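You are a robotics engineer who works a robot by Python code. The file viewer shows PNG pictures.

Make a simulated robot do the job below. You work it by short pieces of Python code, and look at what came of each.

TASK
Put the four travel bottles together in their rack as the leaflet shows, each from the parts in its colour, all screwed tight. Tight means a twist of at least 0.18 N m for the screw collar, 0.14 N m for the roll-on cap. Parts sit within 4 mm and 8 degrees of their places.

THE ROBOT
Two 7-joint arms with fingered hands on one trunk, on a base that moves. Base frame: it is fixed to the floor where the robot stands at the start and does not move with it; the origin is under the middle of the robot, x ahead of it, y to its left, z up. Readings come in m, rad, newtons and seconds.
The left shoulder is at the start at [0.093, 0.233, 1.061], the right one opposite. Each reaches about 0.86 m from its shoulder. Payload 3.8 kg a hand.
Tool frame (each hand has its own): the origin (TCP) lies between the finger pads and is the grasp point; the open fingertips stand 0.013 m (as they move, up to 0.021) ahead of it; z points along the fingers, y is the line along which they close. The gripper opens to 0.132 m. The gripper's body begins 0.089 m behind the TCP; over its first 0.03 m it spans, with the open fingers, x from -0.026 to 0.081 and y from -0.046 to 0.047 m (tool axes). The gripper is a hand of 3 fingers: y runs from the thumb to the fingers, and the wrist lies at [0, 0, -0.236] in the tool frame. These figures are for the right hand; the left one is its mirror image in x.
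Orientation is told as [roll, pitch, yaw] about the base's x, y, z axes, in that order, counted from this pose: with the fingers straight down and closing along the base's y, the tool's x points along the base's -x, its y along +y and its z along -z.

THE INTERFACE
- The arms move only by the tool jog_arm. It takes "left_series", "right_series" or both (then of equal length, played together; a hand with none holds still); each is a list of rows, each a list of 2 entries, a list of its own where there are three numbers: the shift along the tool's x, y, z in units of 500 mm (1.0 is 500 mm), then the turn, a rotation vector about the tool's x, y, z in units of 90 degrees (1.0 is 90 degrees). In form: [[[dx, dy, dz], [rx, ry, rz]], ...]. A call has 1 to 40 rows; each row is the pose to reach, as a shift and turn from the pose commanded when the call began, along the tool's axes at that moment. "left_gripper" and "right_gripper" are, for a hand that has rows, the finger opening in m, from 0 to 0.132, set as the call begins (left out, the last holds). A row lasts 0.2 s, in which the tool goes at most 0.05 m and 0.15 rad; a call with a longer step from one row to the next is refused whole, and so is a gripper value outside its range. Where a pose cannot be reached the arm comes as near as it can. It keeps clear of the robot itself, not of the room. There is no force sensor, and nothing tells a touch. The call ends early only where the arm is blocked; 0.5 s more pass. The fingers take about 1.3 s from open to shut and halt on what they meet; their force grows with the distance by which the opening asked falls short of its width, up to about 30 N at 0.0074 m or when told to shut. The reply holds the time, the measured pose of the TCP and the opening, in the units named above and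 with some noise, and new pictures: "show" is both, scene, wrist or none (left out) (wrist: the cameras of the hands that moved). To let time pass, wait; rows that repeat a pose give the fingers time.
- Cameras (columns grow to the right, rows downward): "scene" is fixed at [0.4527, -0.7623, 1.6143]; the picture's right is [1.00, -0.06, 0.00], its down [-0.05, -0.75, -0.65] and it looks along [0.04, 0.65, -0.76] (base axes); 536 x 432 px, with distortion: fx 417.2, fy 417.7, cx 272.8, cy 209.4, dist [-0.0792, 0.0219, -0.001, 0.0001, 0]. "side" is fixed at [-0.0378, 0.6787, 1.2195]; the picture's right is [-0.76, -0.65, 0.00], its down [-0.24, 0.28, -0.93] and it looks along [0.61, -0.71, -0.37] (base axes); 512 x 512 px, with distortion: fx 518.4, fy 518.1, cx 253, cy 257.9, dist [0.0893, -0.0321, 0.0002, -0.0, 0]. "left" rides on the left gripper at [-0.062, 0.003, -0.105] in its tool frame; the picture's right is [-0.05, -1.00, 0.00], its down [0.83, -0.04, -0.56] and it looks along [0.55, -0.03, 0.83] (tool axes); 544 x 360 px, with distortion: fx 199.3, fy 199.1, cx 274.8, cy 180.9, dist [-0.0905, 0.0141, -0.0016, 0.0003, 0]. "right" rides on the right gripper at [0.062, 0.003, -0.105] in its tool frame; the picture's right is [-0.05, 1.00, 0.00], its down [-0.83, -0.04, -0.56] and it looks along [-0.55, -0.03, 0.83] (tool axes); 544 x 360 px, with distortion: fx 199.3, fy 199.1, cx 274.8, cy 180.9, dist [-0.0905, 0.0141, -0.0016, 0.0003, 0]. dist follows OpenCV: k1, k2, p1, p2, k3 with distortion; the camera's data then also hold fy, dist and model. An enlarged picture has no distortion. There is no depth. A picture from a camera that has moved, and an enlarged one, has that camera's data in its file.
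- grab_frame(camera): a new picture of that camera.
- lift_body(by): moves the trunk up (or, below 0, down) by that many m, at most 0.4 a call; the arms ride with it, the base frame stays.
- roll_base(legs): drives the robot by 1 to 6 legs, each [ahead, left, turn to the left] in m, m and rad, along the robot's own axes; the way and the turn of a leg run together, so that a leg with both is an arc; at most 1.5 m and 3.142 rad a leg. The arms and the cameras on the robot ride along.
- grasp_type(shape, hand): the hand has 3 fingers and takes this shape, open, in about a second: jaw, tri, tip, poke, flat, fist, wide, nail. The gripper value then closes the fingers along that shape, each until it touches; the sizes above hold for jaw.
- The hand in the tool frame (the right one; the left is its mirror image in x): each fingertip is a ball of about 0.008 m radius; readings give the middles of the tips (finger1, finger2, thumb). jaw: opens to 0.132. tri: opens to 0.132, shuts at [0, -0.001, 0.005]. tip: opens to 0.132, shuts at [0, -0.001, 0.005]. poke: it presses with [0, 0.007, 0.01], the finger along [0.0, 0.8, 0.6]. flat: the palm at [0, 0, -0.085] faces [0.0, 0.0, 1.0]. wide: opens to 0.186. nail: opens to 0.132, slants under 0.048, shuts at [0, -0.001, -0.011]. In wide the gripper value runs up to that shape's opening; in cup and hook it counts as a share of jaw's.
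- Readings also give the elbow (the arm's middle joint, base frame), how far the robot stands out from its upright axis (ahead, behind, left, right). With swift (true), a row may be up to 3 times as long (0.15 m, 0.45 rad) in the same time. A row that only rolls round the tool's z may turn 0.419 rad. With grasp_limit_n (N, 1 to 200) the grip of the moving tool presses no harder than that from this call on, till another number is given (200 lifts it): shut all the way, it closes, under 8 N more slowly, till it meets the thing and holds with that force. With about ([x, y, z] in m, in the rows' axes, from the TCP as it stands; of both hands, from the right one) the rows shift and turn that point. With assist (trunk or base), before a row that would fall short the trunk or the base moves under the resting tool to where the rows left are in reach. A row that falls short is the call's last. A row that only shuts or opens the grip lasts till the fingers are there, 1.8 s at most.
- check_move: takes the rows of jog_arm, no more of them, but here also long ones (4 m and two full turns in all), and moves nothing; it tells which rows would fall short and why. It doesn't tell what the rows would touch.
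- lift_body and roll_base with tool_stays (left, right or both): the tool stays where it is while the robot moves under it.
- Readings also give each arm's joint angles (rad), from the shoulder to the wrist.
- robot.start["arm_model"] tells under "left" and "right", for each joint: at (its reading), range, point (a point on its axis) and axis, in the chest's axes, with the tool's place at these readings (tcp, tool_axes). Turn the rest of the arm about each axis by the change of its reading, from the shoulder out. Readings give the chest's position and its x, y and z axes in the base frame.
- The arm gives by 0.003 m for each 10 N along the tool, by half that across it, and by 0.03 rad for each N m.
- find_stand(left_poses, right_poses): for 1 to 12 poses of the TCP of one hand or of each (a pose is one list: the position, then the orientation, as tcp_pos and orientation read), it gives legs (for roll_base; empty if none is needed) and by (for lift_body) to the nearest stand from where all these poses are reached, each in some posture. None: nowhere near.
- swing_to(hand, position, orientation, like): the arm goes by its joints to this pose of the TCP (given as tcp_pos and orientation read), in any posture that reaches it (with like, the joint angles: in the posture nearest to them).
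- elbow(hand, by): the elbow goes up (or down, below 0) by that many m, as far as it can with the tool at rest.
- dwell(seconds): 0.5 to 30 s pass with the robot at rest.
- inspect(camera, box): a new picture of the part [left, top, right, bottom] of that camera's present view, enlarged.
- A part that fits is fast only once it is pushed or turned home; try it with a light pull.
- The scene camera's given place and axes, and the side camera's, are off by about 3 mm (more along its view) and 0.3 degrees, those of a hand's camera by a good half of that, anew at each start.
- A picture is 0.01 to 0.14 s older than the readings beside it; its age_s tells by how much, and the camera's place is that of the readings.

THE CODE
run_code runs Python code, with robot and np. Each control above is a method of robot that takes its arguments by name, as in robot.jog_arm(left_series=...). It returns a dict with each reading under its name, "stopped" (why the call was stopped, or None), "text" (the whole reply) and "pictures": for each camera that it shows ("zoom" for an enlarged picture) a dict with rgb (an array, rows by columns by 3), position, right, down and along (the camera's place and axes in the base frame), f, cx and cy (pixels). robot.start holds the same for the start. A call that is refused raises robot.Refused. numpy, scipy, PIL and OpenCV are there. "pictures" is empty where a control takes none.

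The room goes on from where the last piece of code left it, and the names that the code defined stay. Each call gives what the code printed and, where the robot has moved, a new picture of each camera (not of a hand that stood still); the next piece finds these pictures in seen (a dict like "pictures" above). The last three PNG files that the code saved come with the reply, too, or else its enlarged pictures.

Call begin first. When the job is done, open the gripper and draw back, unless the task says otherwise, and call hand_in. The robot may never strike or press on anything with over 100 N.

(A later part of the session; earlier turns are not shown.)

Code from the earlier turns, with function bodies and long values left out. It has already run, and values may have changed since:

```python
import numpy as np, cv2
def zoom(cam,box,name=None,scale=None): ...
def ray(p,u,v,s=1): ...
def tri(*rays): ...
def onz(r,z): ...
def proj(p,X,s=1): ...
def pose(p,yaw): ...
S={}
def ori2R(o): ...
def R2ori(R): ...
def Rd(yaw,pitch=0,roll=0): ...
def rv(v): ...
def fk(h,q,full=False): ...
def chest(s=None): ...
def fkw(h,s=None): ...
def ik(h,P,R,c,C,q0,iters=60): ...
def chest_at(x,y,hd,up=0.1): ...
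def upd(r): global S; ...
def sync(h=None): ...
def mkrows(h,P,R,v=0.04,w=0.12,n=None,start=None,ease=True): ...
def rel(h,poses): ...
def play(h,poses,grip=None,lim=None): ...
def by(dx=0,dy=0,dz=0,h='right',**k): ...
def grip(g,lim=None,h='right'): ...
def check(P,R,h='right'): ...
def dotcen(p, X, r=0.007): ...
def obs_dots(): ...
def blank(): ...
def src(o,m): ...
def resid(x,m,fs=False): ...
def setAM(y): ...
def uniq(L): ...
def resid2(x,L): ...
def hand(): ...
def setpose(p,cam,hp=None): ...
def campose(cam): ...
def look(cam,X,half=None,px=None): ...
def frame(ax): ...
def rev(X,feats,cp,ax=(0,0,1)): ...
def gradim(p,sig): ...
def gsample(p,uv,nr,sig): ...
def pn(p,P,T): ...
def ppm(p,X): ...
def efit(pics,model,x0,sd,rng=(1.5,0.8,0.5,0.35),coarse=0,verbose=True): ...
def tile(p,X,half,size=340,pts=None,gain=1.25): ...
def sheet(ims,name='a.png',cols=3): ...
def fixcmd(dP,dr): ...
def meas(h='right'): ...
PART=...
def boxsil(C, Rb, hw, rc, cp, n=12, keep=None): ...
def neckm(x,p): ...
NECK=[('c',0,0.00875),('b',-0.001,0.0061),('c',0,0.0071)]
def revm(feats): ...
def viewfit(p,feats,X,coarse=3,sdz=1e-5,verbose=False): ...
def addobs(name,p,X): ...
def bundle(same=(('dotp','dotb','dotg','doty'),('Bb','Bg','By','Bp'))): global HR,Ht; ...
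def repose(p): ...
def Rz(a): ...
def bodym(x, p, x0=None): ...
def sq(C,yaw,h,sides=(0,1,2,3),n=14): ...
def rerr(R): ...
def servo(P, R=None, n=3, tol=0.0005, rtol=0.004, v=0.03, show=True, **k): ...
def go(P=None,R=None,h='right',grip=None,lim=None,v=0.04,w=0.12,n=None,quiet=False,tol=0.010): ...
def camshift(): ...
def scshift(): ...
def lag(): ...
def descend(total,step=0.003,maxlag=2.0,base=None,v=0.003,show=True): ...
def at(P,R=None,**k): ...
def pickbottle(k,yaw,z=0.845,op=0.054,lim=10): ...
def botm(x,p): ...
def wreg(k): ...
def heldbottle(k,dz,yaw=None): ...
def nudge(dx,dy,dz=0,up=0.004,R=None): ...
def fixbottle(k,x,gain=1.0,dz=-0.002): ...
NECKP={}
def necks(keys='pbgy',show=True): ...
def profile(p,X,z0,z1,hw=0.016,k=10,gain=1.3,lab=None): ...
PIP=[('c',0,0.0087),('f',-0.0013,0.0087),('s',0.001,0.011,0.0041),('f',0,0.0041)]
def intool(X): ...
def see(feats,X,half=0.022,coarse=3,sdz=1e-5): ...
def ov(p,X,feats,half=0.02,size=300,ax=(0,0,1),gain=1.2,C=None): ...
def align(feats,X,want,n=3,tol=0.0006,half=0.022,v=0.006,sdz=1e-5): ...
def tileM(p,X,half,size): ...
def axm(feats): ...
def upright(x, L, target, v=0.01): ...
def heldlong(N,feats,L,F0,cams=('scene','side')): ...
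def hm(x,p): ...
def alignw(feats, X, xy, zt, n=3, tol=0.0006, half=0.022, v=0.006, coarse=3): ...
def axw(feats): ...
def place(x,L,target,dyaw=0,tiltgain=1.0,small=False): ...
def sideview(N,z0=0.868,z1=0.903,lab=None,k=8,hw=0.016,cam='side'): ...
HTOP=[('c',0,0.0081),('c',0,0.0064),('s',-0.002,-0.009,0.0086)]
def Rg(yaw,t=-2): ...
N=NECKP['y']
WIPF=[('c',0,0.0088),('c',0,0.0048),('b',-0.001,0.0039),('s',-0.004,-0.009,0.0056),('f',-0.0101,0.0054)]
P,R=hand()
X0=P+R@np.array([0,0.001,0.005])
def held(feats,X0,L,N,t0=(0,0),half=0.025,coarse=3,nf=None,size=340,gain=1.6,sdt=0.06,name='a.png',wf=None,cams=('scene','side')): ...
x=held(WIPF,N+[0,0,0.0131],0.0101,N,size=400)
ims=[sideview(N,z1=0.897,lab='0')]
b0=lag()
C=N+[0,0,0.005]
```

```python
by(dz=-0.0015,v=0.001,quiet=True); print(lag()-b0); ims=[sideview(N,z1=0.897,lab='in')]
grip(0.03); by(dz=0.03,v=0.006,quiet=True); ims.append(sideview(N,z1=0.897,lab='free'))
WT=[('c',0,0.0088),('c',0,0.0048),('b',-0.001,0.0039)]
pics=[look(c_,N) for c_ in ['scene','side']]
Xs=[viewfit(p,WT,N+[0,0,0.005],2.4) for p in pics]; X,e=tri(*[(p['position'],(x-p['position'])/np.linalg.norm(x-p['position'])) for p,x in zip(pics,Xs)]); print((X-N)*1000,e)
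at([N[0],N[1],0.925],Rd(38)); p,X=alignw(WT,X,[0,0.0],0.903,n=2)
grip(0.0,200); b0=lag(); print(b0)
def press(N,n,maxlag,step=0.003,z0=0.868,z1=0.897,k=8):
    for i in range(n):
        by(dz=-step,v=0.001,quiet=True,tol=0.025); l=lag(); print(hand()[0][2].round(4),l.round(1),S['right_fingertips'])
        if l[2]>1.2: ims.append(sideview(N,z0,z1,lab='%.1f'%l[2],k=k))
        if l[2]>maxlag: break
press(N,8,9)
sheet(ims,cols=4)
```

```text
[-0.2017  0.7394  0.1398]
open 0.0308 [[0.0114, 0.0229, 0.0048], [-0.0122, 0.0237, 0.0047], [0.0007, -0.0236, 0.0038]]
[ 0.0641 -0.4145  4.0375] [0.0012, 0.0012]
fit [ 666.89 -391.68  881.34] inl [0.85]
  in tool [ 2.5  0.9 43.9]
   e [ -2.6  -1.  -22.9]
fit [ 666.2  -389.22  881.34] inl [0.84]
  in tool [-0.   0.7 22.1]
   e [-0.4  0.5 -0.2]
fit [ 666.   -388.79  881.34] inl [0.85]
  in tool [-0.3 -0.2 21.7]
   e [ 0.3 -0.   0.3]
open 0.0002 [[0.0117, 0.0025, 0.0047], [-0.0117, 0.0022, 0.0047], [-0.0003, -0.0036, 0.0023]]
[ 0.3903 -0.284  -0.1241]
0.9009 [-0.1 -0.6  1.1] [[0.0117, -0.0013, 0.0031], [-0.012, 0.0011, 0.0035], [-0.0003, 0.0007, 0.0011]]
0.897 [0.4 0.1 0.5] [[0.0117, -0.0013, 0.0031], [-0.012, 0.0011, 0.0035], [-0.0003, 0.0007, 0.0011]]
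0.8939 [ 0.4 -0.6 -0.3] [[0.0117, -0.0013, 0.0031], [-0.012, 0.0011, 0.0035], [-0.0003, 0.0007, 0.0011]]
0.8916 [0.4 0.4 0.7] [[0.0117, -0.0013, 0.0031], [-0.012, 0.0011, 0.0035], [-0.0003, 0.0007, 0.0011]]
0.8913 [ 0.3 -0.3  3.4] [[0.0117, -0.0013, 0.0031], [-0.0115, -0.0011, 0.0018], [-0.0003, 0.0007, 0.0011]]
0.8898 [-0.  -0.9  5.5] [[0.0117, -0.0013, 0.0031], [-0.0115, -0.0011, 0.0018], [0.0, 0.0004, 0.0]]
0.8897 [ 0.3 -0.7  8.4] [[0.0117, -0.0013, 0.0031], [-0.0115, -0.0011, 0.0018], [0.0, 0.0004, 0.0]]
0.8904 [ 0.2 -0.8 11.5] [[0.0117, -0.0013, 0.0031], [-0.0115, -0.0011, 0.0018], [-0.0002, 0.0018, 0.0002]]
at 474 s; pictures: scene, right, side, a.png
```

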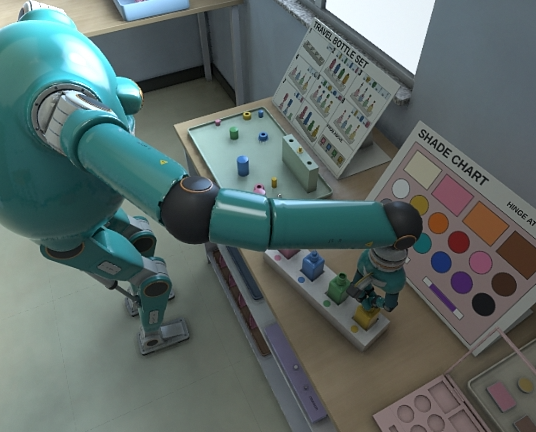

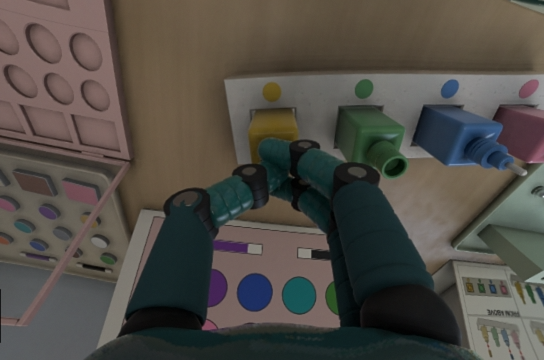

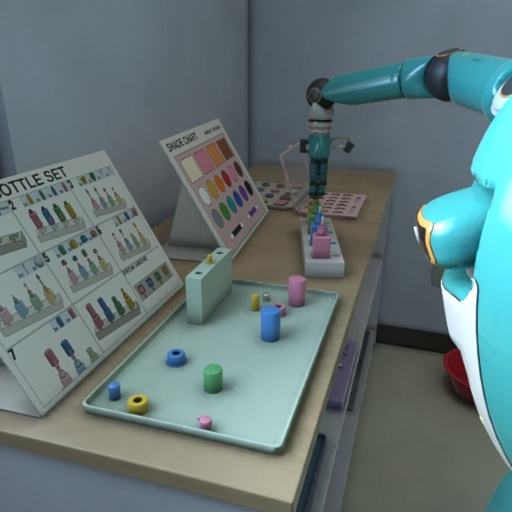

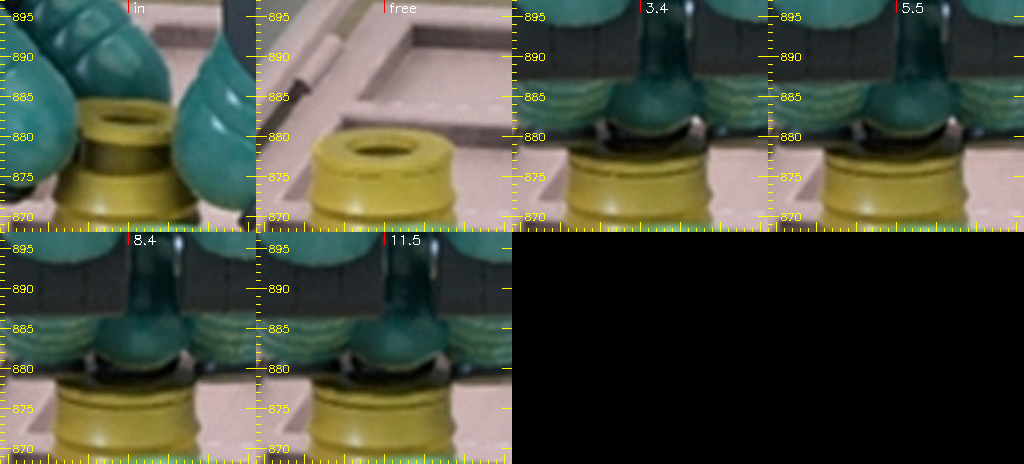

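```python
by(dz=0.016,v=0.003,quiet=True,tol=0.02); by(dz=0.05,v=0.012,quiet=True)
def sphere(X,r,cp,n=36):
    v=cp-X; D=np.linalg.norm(v); e1,e2,e3=frame(v); t=np.linspace(0,2*np.pi,n,endpoint=False); rr=r*np.sqrt(1-(r/D)**2)
    return X+e3*r*r/D+rr*(np.outer(np.cos(t),e1)+np.outer(np.sin(t),e2)),-np.outer(np.sin(t),e1)+np.outer(np.cos(t),e2)
_rev=rev
def rev(X,feats,cp,ax=(0,0,1)):
    out=[sphere(X+np.array([0,0,f[1]]),f[2],cp) for f in feats if f[0]=='o']; rest=[f for f in feats if f[0]!='o']
    if rest: out.append(_rev(X,rest,cp,ax))
    return np.vstack([o[0] for o in out]),np.vstack([o[1] for o in out])
BALL=[('o',0,0.0058),('f',-0.0055,0.008),('f',-0.008,0.008)]
at([0.56,-0.12,0.96],Rg(23,-4),grip=0.022)
X=PART['ball']+[-0.002,-0.001,0]; pics=[look(c_,X) for c_ in ['side']]; Xs=viewfit(pics[0],BALL,X,verbose=True)
at([X[0],X[1],0.96]); at([X[0],X[1],0.87],v=0.02)
C=hand()[0]-[0,0,0.05]
p,X=see(BALL,X)
sheet([ov(p,X,BALL),ov(pics[0],Xs,BALL),tile(look('right',X,0.07),X,0.07,300)])
```

```text
fit [518.79 -12.54 791.53] inl [0.59]
fit [518.78 -12.15 791.53] inl [0.44]
  in tool [ 1.6 -5.4 78.5]
at 484 s; pictures: scene, right, side, a.png
```

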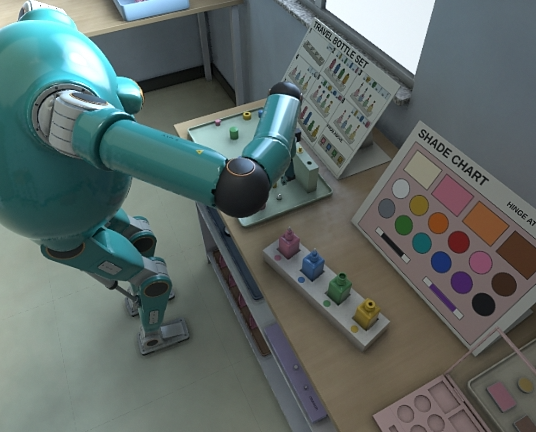

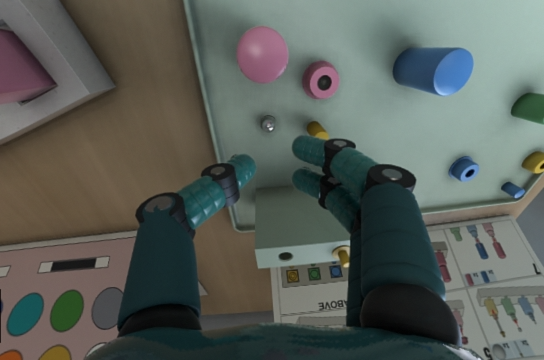

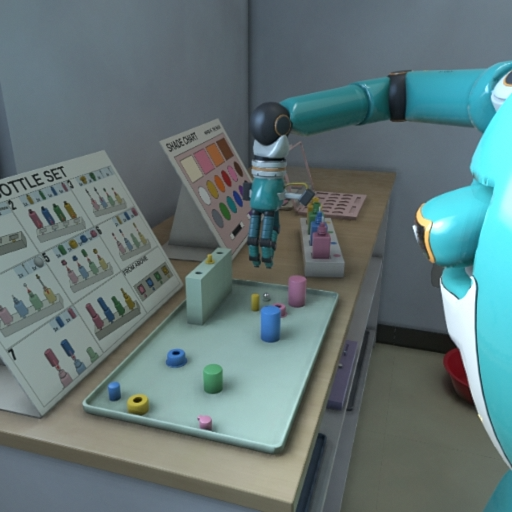

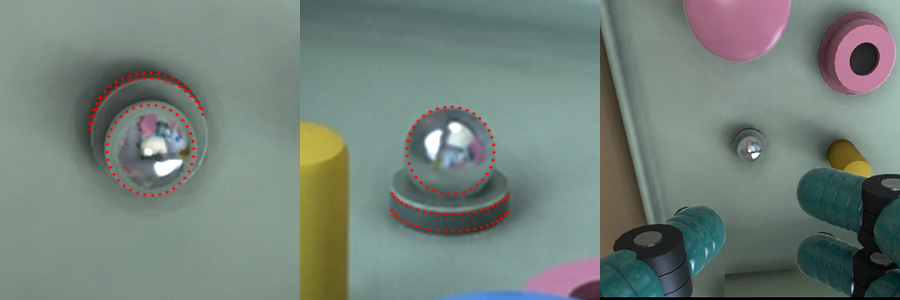

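```python
BALL=[('o',0,0.006),('f',-0.0055,0.008),('f',-0.008,0.008)]
by(dz=0.04,quiet=True); go(R=Rg(-120,-4),quiet=True); by(dz=-0.04,quiet=True)
p,X=alignw(BALL,X,[0,0.003],0.812,n=1,v=0.01)
p,X=alignw(BALL,X,[0,0.003],0.7985,n=2)
x=efit([p],revm(BALL),X,[.003,.003,.003],coarse=1.2); print(intool(x),S['right_fingertips'])
ps=look('side',X); pc=look('scene',X)
sheet([ov(p,X,BALL,0.03,360),ov(ps,X,BALL,0.03,360),ov(pc,X,BALL,0.03,360)])
```

```text
fit [518.73 -12.16 791.53] inl [0.64]
  in tool [ 0.3 -7.4 78.3]
   e [ -4.2   2.6 -58.5]
fit [517.73 -10.88 791.53] inl [0.75]
  in tool [ 0.8  1.1 19.9]
   e [-0.1  0.9  0. ]
fit [517.72 -10.84 791.53] inl [0.68]
  in tool [ 0.8  1.1 19.9]
   e [ -0.1   0.9 -13.5]
fit [518.14 -10.67 791.53] inl [0.69]
  in tool [-1.9  4.2  8.3]
   e [ 0.5 -2.5 -1.2]
fit [516.34 -11.84 791.53] inl [0.59]
  in tool [0.5 2.3 7.7]
   e [ 0.   0.5 -1.2]
fit [515.99 -12.61 789.67] inl [0.65]
[-0.0004  0.0022  0.0096] [[0.0119, 0.019, 0.005], [-0.0127, 0.0194, 0.0064], [0.0002, -0.0202, 0.0041]]
at 497 s; pictures: scene, right, side, a.png
```

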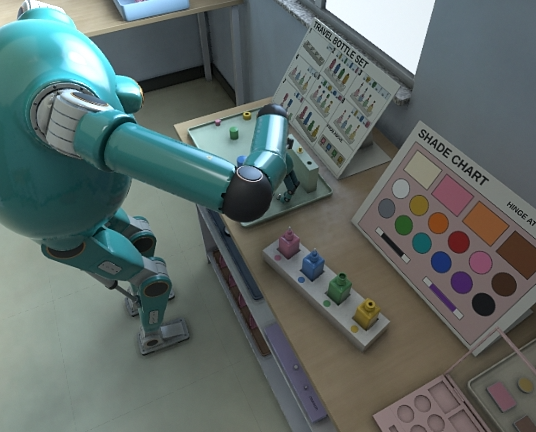

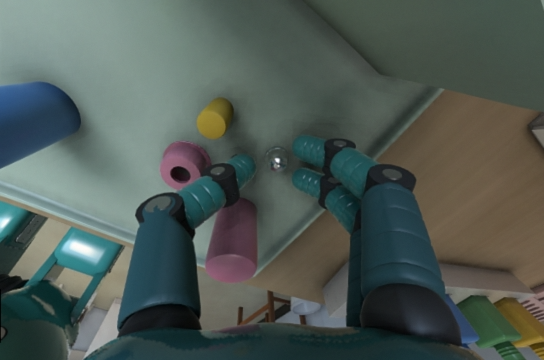

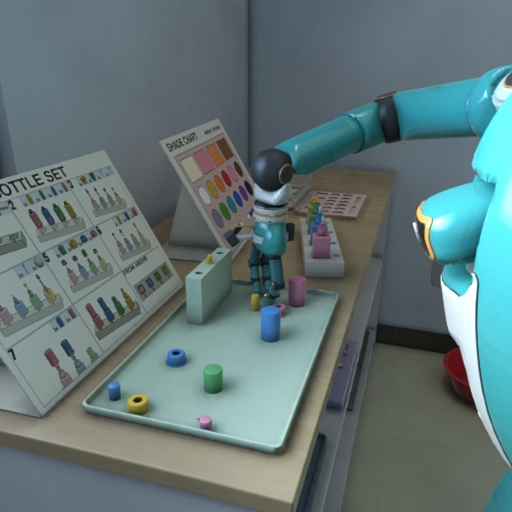

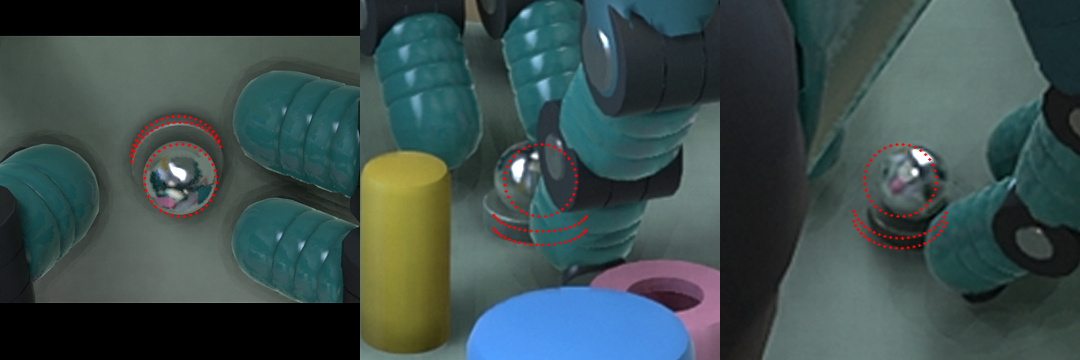

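```python
by(dz=-0.0025,v=0.001,quiet=True)
p=look('right',X,0.022); x=efit([p],revm(BALL),X,[.003,.003,.003],coarse=1.2); print(intool(x),S['right_fingertips'],lag())
grip(0.0,3)
ims=[tile(look('right',X,0.025),X,0.025,300)]
by(dz=0.006,v=0.002,quiet=True); C=X+[0,0,0.006]; print(S['right_fingertips'])
ims+=[tile(look('right',C,0.025),C,0.025,300),tile(look('scene',C),C,0.025,300)]
upd(robot.dwell(seconds=2)); print(S['right_fingertips']); ims+=[tile(look('right',C,0.025),C,0.025,300)]; sheet(ims,cols=4)
```

```text
fit [517.13 -13.28 790.03] inl [0.7]
[-0.0004  0.0027  0.0087] [[0.0119, 0.019, 0.005], [-0.0127, 0.0194, 0.0064], [0.0005, -0.0192, 0.0042]] [-0.3222  0.6353  3.2696]
open 0.0029 [[0.0116, 0.0094, 0.0044], [-0.0124, 0.0067, 0.0049], [0.0, -0.0116, 0.0033]]
[[0.0116, 0.0094, 0.0044], [-0.0118, 0.0046, 0.0047], [-0.0001, -0.009, 0.0037]]
[[0.0122, 0.0088, 0.0051], [-0.0118, 0.0046, 0.0047], [0.0001, -0.0108, 0.004]]
at 502 s; pictures: scene, right, side, a.png
```

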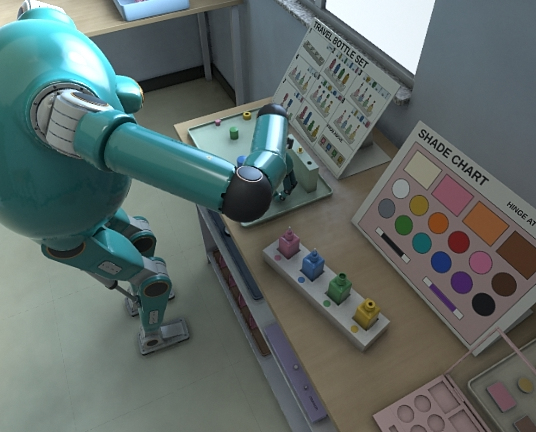

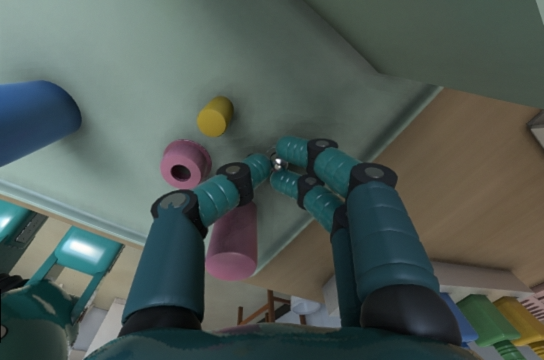

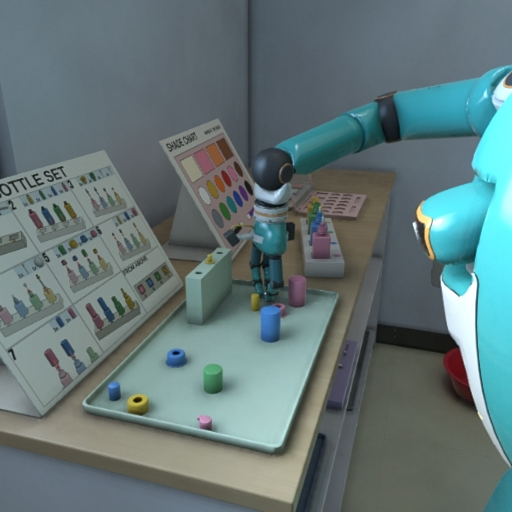

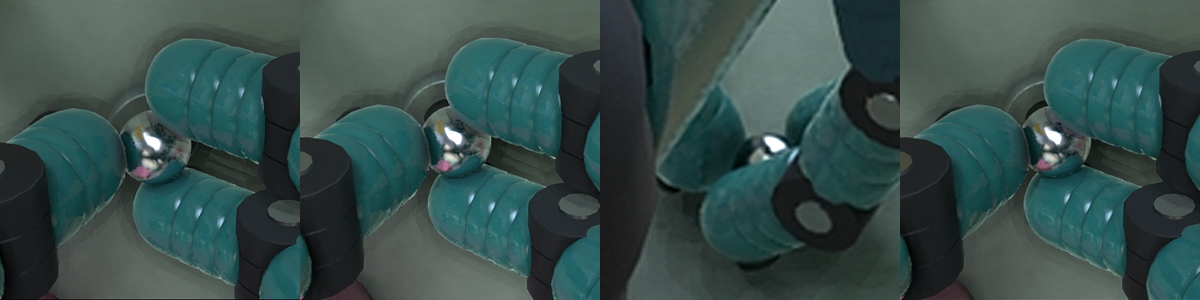

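```python
ims=[]; BO=[('o',0,0.006)]
Xb=hand()[0]+hand()[1]@np.array([0,0.003,0.007])
for i in range(4):
    p=look('right',Xb,0.02); x=efit([p],revm(BO),Xb,[.003,.003,.0005],coarse=2,verbose=False); print(S['time'],(intool(x)*1000).round(2),S['right_fingertips']); ims.append(tile(p,Xb,0.018,280,rev(x,BO,p['position'])[0]))
    if i<3: upd(robot.dwell(seconds=5))
sheet(ims,cols=4)
```

```text
502.4 [1.22 3.04 7.03] [[0.0122, 0.0088, 0.0051], [-0.0118, 0.0046, 0.0047], [0.0001, -0.0108, 0.004]]
507.4 [1.16 3.04 6.36] [[0.0122, 0.0088, 0.0051], [-0.0118, 0.0046, 0.0047], [0.0006, -0.0102, 0.0032]]
512.4 [1.05 3.05 6.45] [[0.0122, 0.0088, 0.0051], [-0.0118, 0.0046, 0.0047], [0.0006, -0.0102, 0.0032]]
517.4 [1.02 3.04 6.81] [[0.0122, 0.0088, 0.0051], [-0.0118, 0.0046, 0.0047], [0.0006, -0.0102, 0.0032]]
at 517 s; pictures: scene, side, a.png
```

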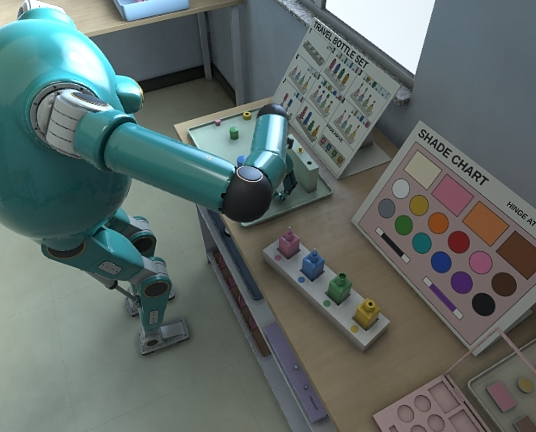

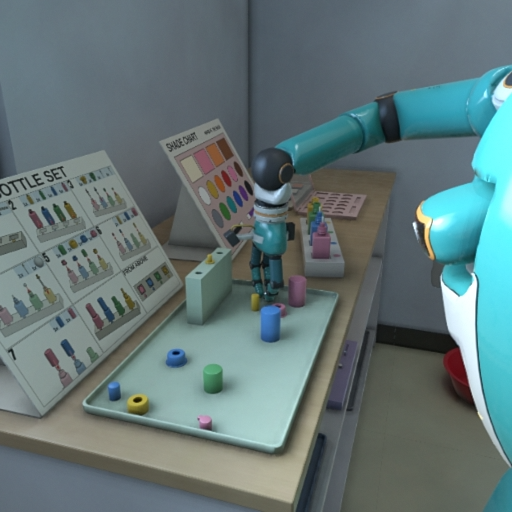

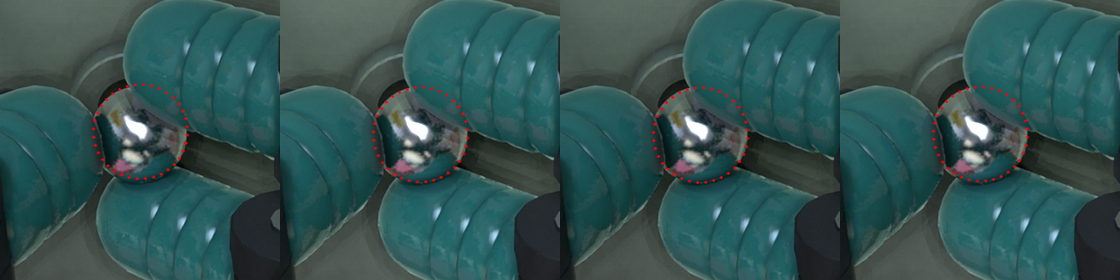

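```python
N=NECKP['g']
pics=[look(c_,N+[0,0,0.01]) for c_ in ['side']]
by(dz=0.135,v=0.012,quiet=True)
pics=[look(c_,N+[0,0,0.01]) for c_ in ['scene','side']]
Xs=[viewfit(p,HTOP,N+[0,0,0.0103],2.4,verbose=True) for p in pics]; HT,e=tri(*[(p['position'],(x-p['position'])/np.linalg.norm(x-p['position'])) for p,x in zip(pics,Xs)]); print((HT-N)*1000,e)
ims=[ov(p,HT,HTOP,0.016,250,gain=1.6) for p in pics]
at([N[0],N[1],0.935],Rg(-85,-4),v=0.018,w=0.05); at([HT[0]-0.004,HT[1]-0.001,0.908],v=0.006)
P,R=hand(); X0=P+R@np.array([0.001,0.003,0.007]); C=(X0+HT)/2
pics=[look(c_,C,0.022) for c_ in ['right','scene','side']]
x=efit(pics[1:],revm(BO),X0,[.003,.003,.003],coarse=3); print((x-HT)*1000)
sheet([tile(p,C,0.022,340,[(rev(x,BO,p['position'])[0],(255,0,0)),(rev(HT,HTOP[:1],p['position'])[0],(0,0,255))],1.6) for p in pics]); sheet(ims,'b.png')
```

```text
fit [ 622.37 -328.18  887.55] inl [0.75]
fit [ 623.58 -328.3   887.55] inl [0.62]
[ 0.2107 -0.0405 10.2999] [0.0005, 0.0005]
fit [ 619.76 -326.24  901.93] inl [0.47, 0.36]
[-3.0368  1.6313 14.3813]
at 527 s; pictures: scene, right, side, a.png, b.png
```

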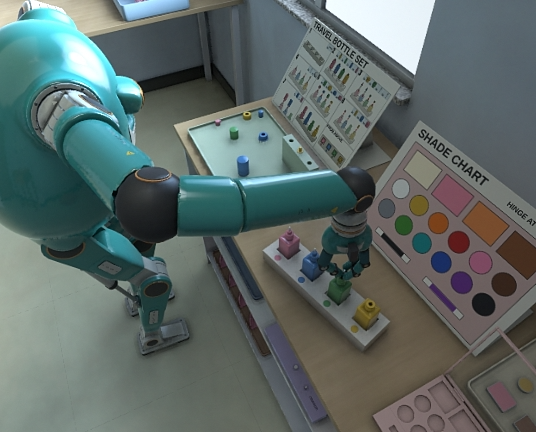

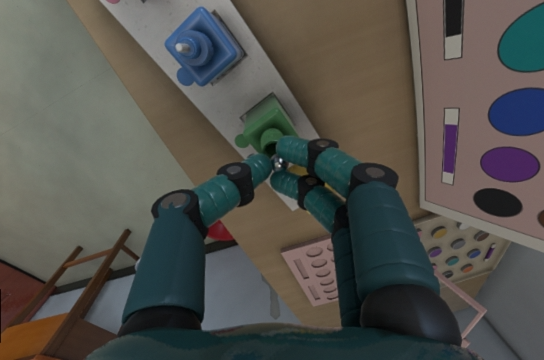

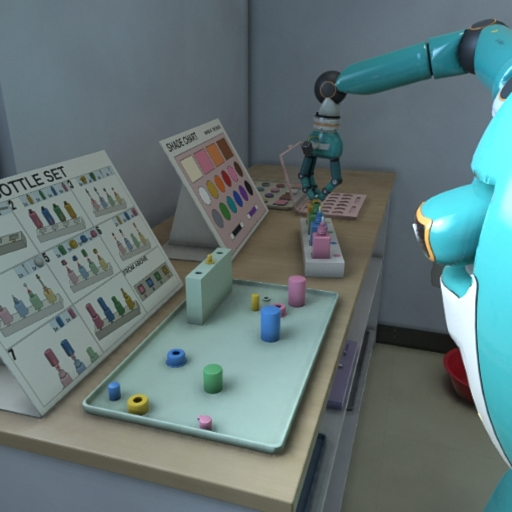

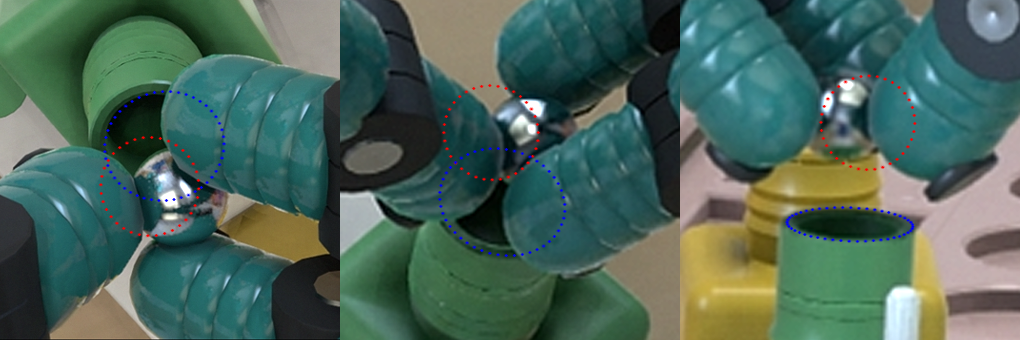

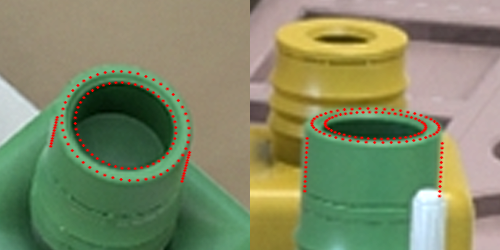

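```python
TM=[tileM(p,C,0.022,340) for p in pics]
xb,e=tri(TM[1](192,141),TM[2](163,113)); print((xb-HT)*1000,e)
xw=onz(TM[0](183,196),xb[2]); hw=viewfit(pics[0],[('c',0,0.0064),('c',0,0.0082),('s',-0.002,-0.009,0.0086),('f',-0.0103,0.0086)],HT+[-0.002,0.001,0],3,verbose=True); print((xw-hw)*1000)
d1=((xb-HT)+(xw-hw))/2
nudge(-d1[0],-d1[1],-0.006)
C=HT+[0,0,0.005]; pics=[look(c_,C,0.022) for c_ in ['right','scene','side']]; Xe=HT+[0,0,xb[2]-HT[2]-0.006]
sheet([tile(p,C,0.022,340,[(rev(Xe+(hw-HT if p['cam']=='right' else 0),BO,p['position'])[0],(255,0,0)),(rev(hw if p['cam']=='right' else HT,HTOP[:1],p['position'])[0],(0,0,255))],1.6) for p in pics])
```

```text
[ 1.9332 -0.1766 14.5232] [0.0001, 0.0001]
fit [ 621.23 -326.59  887.55] inl [0.49]
[ 2.7325 -0.9059 14.5228]
at 529 s; pictures: scene, right, side, a.png
```

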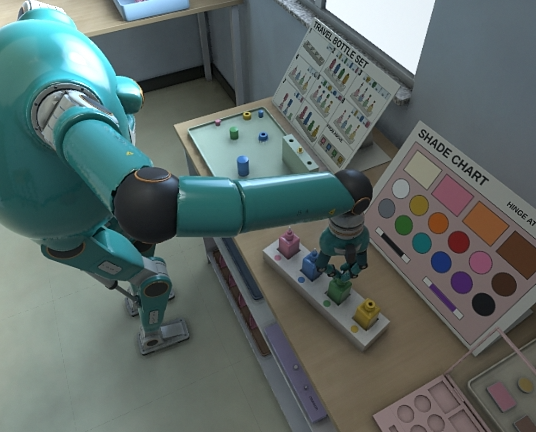

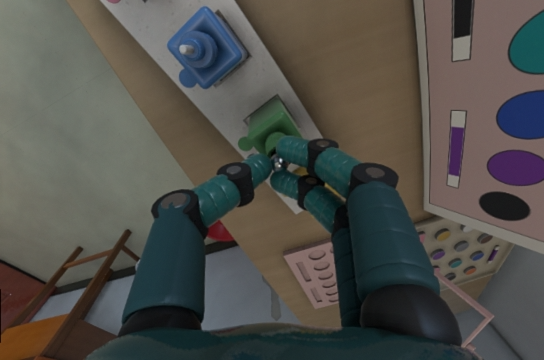

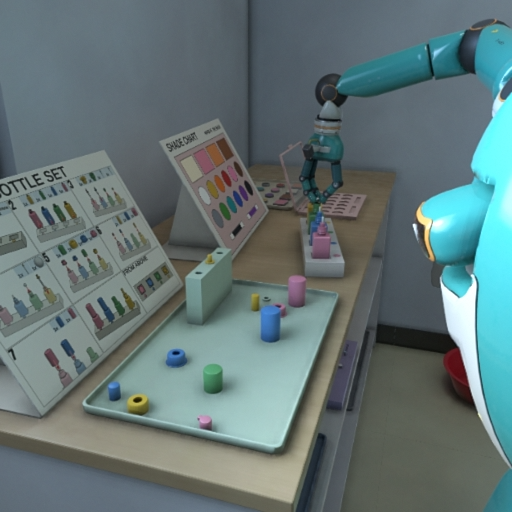

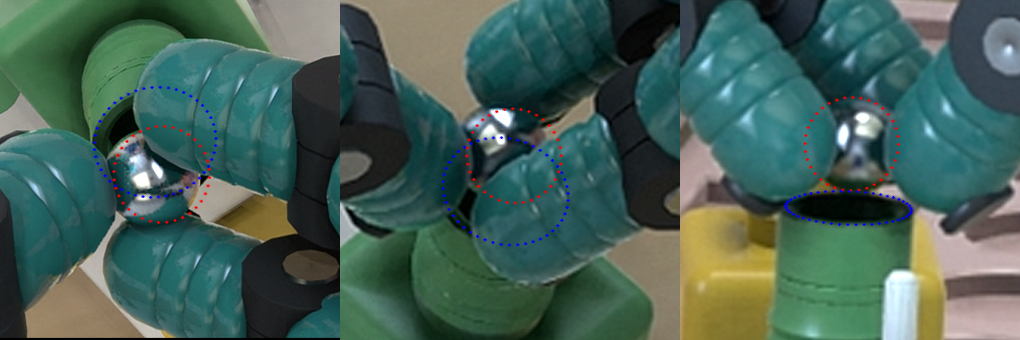

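```python
by(0.0006,0.0002,-0.001,quiet=True); b0=lag(); by(dz=-0.003,v=0.001,quiet=True); print(lag()-b0)
ims=[sideview(HT,0.874,0.906,lab='low')]
grip(0.012); ims.append(sideview(HT,0.874,0.906,lab='open'))
by(dz=0.02,v=0.004,quiet=True); ims.append(sideview(HT,0.874,0.906,lab='up')); ims.append(tile(look('scene',HT),HT,0.016,256,gain=1.6))
sheet(ims,cols=4)
```

```text
[0.0971 0.1983 2.2686]
open 0.0139 [[0.012, 0.0123, 0.0035], [-0.0123, 0.0159, 0.0058], [-0.0002, -0.0153, 0.0046]]
at 534 s; pictures: scene, right, side, a.png
```

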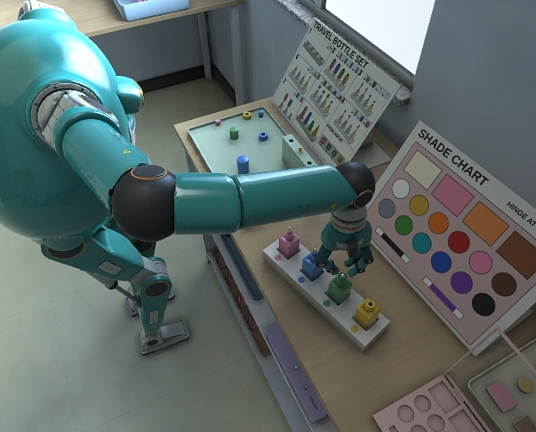

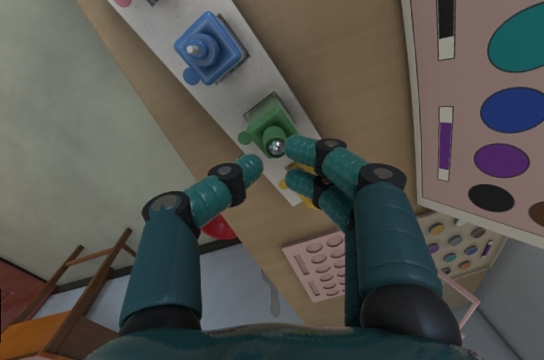

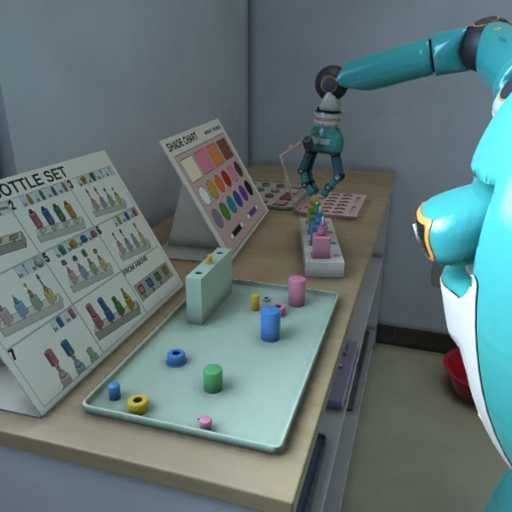

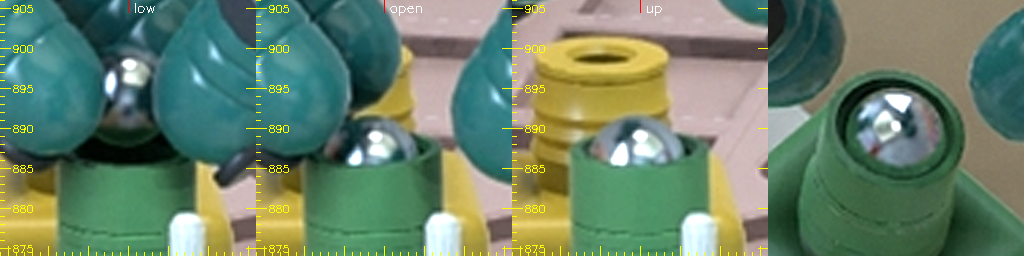

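```python
by(dz=0.01,quiet=True); go(R=Rd(38),quiet=True); grip(0.03)
p,X=alignw(HTOP,HT,[0,-0.001],0.910,n=2)
grip(0.0,200); ims=[]; print(lag())
press(HT,7,8,z0=0.874,z1=0.906)
by(dz=0.014,v=0.003,quiet=True,tol=0.02); by(dz=0.03,v=0.01,quiet=True); ims.append(sideview(HT,0.874,0.906,lab='up'))
sheet(ims,cols=5)
```

```text
open 0.0309 [[0.0111, 0.0228, 0.0048], [-0.0124, 0.0231, 0.0056], [0.0003, -0.0238, 0.0037]]
fit [ 621.28 -327.71  887.55] inl [0.62]
  in tool [-3.4 -1.5 42. ]
   e [  2.9   1.6 -19.1]
fit [ 621.25 -329.03  887.55] inl [0.64]
  in tool [ 1.2 -2.2 22.6]
   e [-0.2 -1.8  0. ]
fit [ 621.35 -328.98  887.55] inl [0.68]
  in tool [-0.9 -1.1 22.3]
   e [ 0.7  0.4 -0.4]
open 0.0001 [[0.011, 0.0012, 0.0042], [-0.0121, 0.0012, 0.0035], [-0.0001, -0.004, 0.0021]]
[ 0.9838 -0.4638  0.6347]
0.907 [1.3 0.1 0.7] [[0.0122, -0.0004, 0.0028], [-0.0115, -0.0009, 0.0027], [-0.0004, -0.0013, 0.0005]]
0.9041 [ 0.3 -0.4  1.2] [[0.0122, -0.0004, 0.0028], [-0.0115, -0.0009, 0.0027], [-0.0004, -0.0013, 0.0005]]
0.9031 [ 0.9 -0.3  2.8] [[0.0122, -0.0004, 0.0028], [-0.0115, -0.0009, 0.0027], [0.0001, -0.0002, 0.0]]
0.9027 [ 1.5 -0.6  4.7] [[0.0122, -0.0004, 0.0028], [-0.0115, -0.0009, 0.0027], [0.0, 0.001, -0.0002]]
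0.9028 [ 2.  -0.7  7.8] [[0.0119, -0.0027, 0.002], [-0.0124, -0.0023, 0.0016], [0.0004, 0.0017, -0.001]]
0.9024 [ 2.1 -0.4 10.6] [[0.0119, -0.0027, 0.002], [-0.0124, -0.0023, 0.0016], [0.0004, 0.0017, -0.001]]
at 557 s; pictures: scene, right, side, a.png
```

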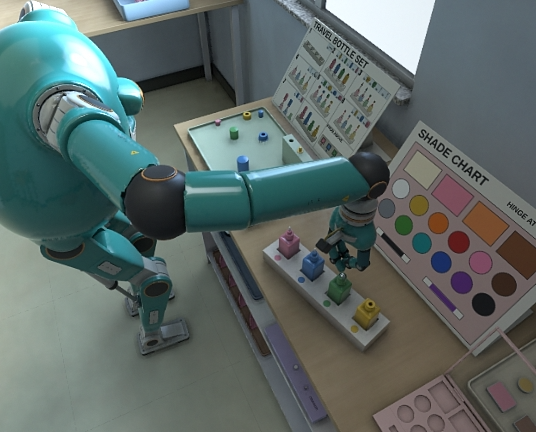

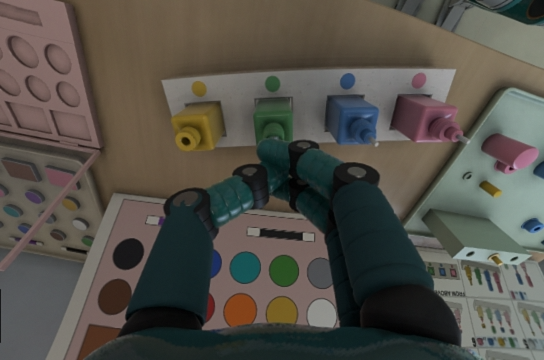

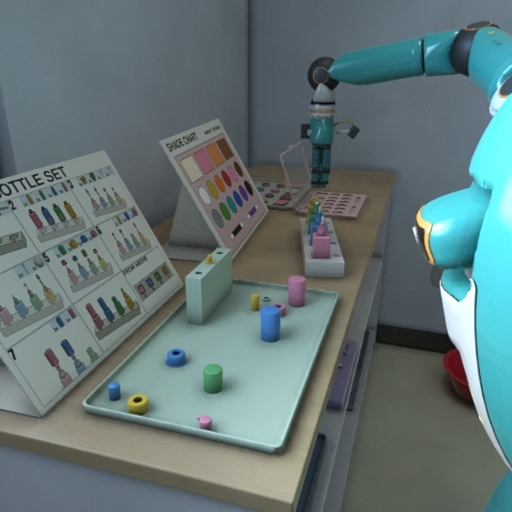

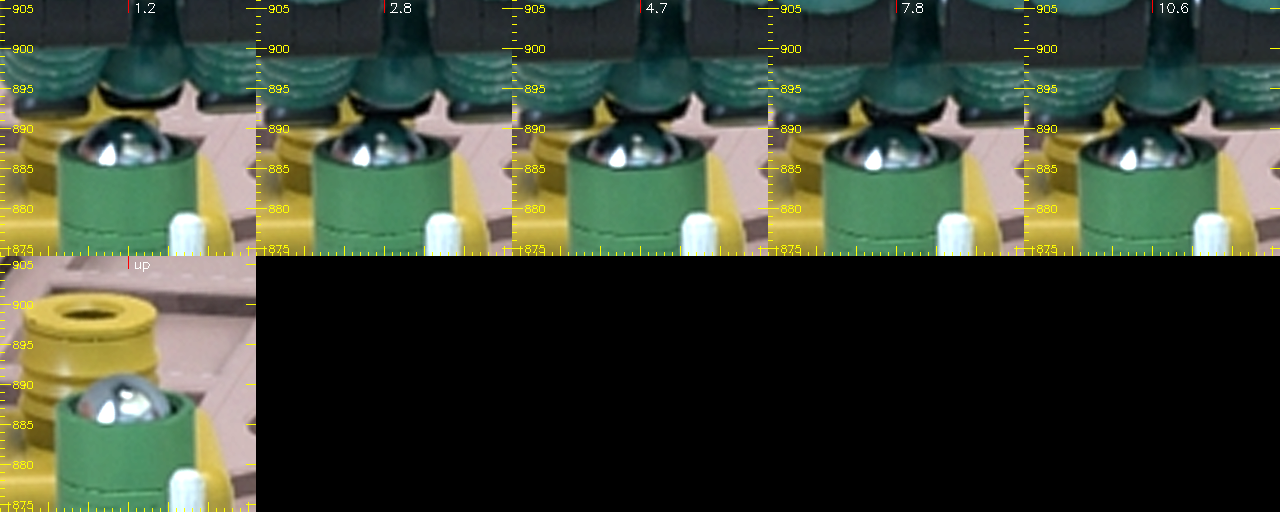

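```python
by(dz=0.03,quiet=True); grip(0.022)
X=np.r_[PART['pip'][:2]+[-0.002,-0.001],0.8713]
at([X[0],X[1],0.95],Rg(-67,-3)); at([X[0],X[1],0.915],v=0.015)
p,X=alignw(PIP,X,[0.006,0.0],0.8855,n=3)
x=efit([p],revm(PIP),X,[.003,.003,.003],coarse=1.2); print(intool(x),S['right_fingertips'])
ps=look('side',X); ims=[ov(p,X,PIP,0.025),ov(ps,X,PIP,0.025)]
sheet(ims)
```

```text
open 0.02 [[0.0124, 0.0177, 0.0056], [-0.0126, 0.0171, 0.0066], [0.0004, -0.0209, 0.0043]]
fit [579.64  72.94 871.3 ] inl [0.95]
  in tool [-0.1 -2.5 41.6]
   e [  2.   -5.9 -27.9]
fit [580.01  72.43 871.3 ] inl [0.89]
  in tool [ 6.3 -0.1 13.8]
   e [0.4 0.5 0.1]
fit [579.92  72.77 871.3 ] inl [0.91]
  in tool [ 6.  -0.5 14. ]
   e [ 0.2  0.  -0.7]
fit [580.09  72.43 870.38] inl [0.9]
[ 0.0056 -0.0005  0.015 ] [[0.0122, 0.0188, 0.005], [-0.0126, 0.0183, 0.0061], [0.0004, -0.0209, 0.0043]]
at 568 s; pictures: scene, right, side, a.png
```

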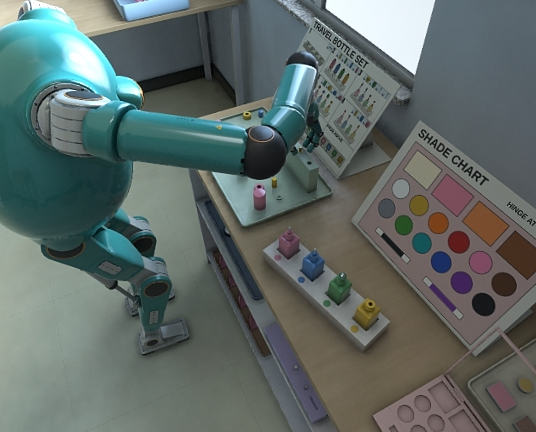

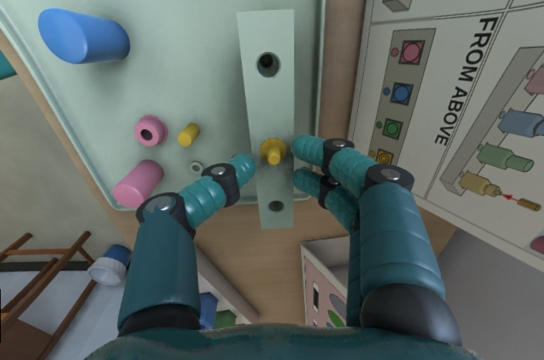

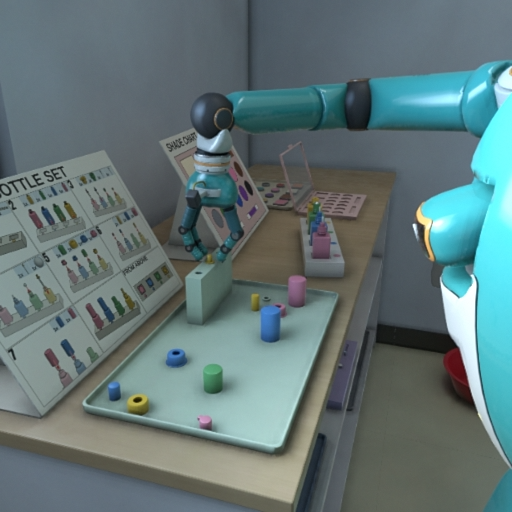

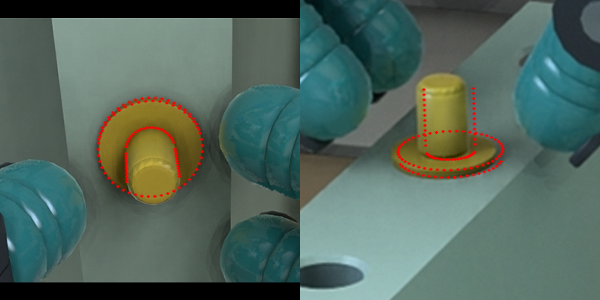

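```python
by(dz=-0.0008,quiet=True); grip(0.0,4)
ims=[tile(look('right',X,0.025),X,0.025,300),tile(look('side',X),X,0.025,300)]
by(dz=0.02,v=0.003,quiet=True); C=X+[0,0,0.02]; print(S['right_fingertips'])
ims+=[tile(look('right',C,0.025),C,0.025,300),tile(look('side',C),C-[0,0,0.005],0.025,300)]; sheet(ims,cols=4)
```

```text
open 0.0001 [[0.0117, 0.0104, 0.006], [-0.0125, 0.0046, 0.0042], [-0.0003, -0.0089, 0.0038]]
[[0.0123, 0.009, 0.0049], [-0.0125, 0.0046, 0.0042], [-0.0003, -0.0089, 0.0038]]
at 572 s; pictures: scene, right, side, a.png
```

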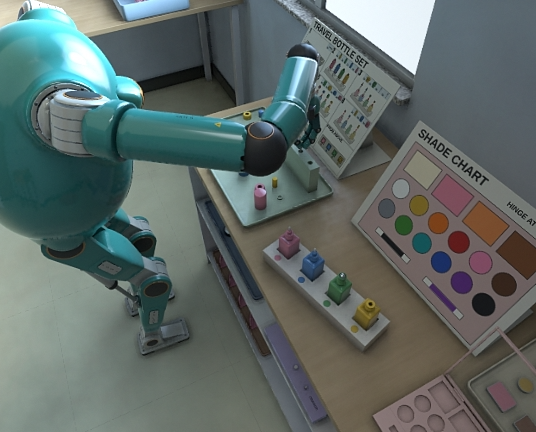

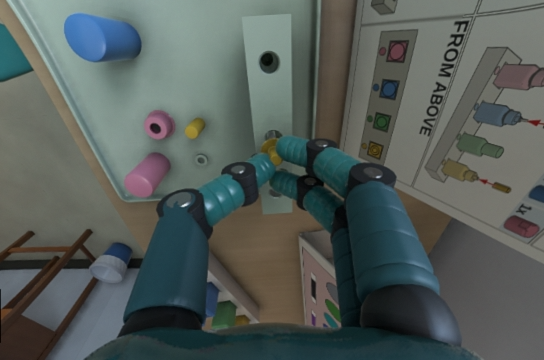

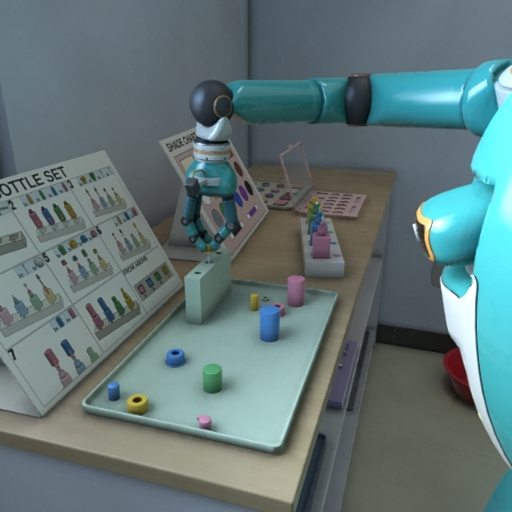

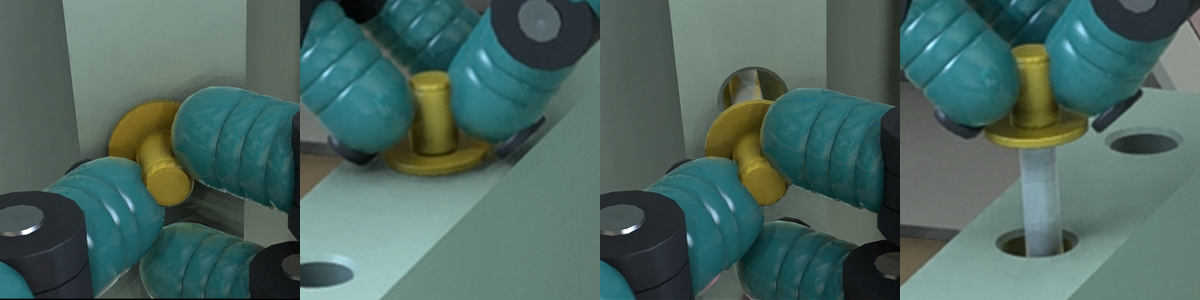

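```python
by(dz=0.05,v=0.005,quiet=True); C=hand()[0]-[0,0,0.04]; i0=tile(look('side',C,0.06),C,0.058,400)
by(dz=0.055,v=0.008,quiet=True)
N=NECKP['y']; WTOP=N+[0,0,0.0013]
at([N[0],N[1],1.01],Rg(-85,-3),v=0.02,w=0.05); by(dz=-0.012,v=0.005,quiet=True)
P=hand()[0]; C=P-[0,0,0.05]
pics=[look('right',C,0.05),look('scene',C,0.062),look('side',C,0.062)]
print(S['right_fingertips'],S['right_opening'])
sheet([tile(p,C,0.06,400,gain=1.5) for p in pics]); TM=[tileM(p,C,0.06,400) for p in pics]
```

```text
[[0.0123, 0.009, 0.0049], [-0.0125, 0.0046, 0.0042], [-0.0003, -0.0089, 0.0038]] 0.0001
at 584 s; pictures: scene, right, side, a.png
```

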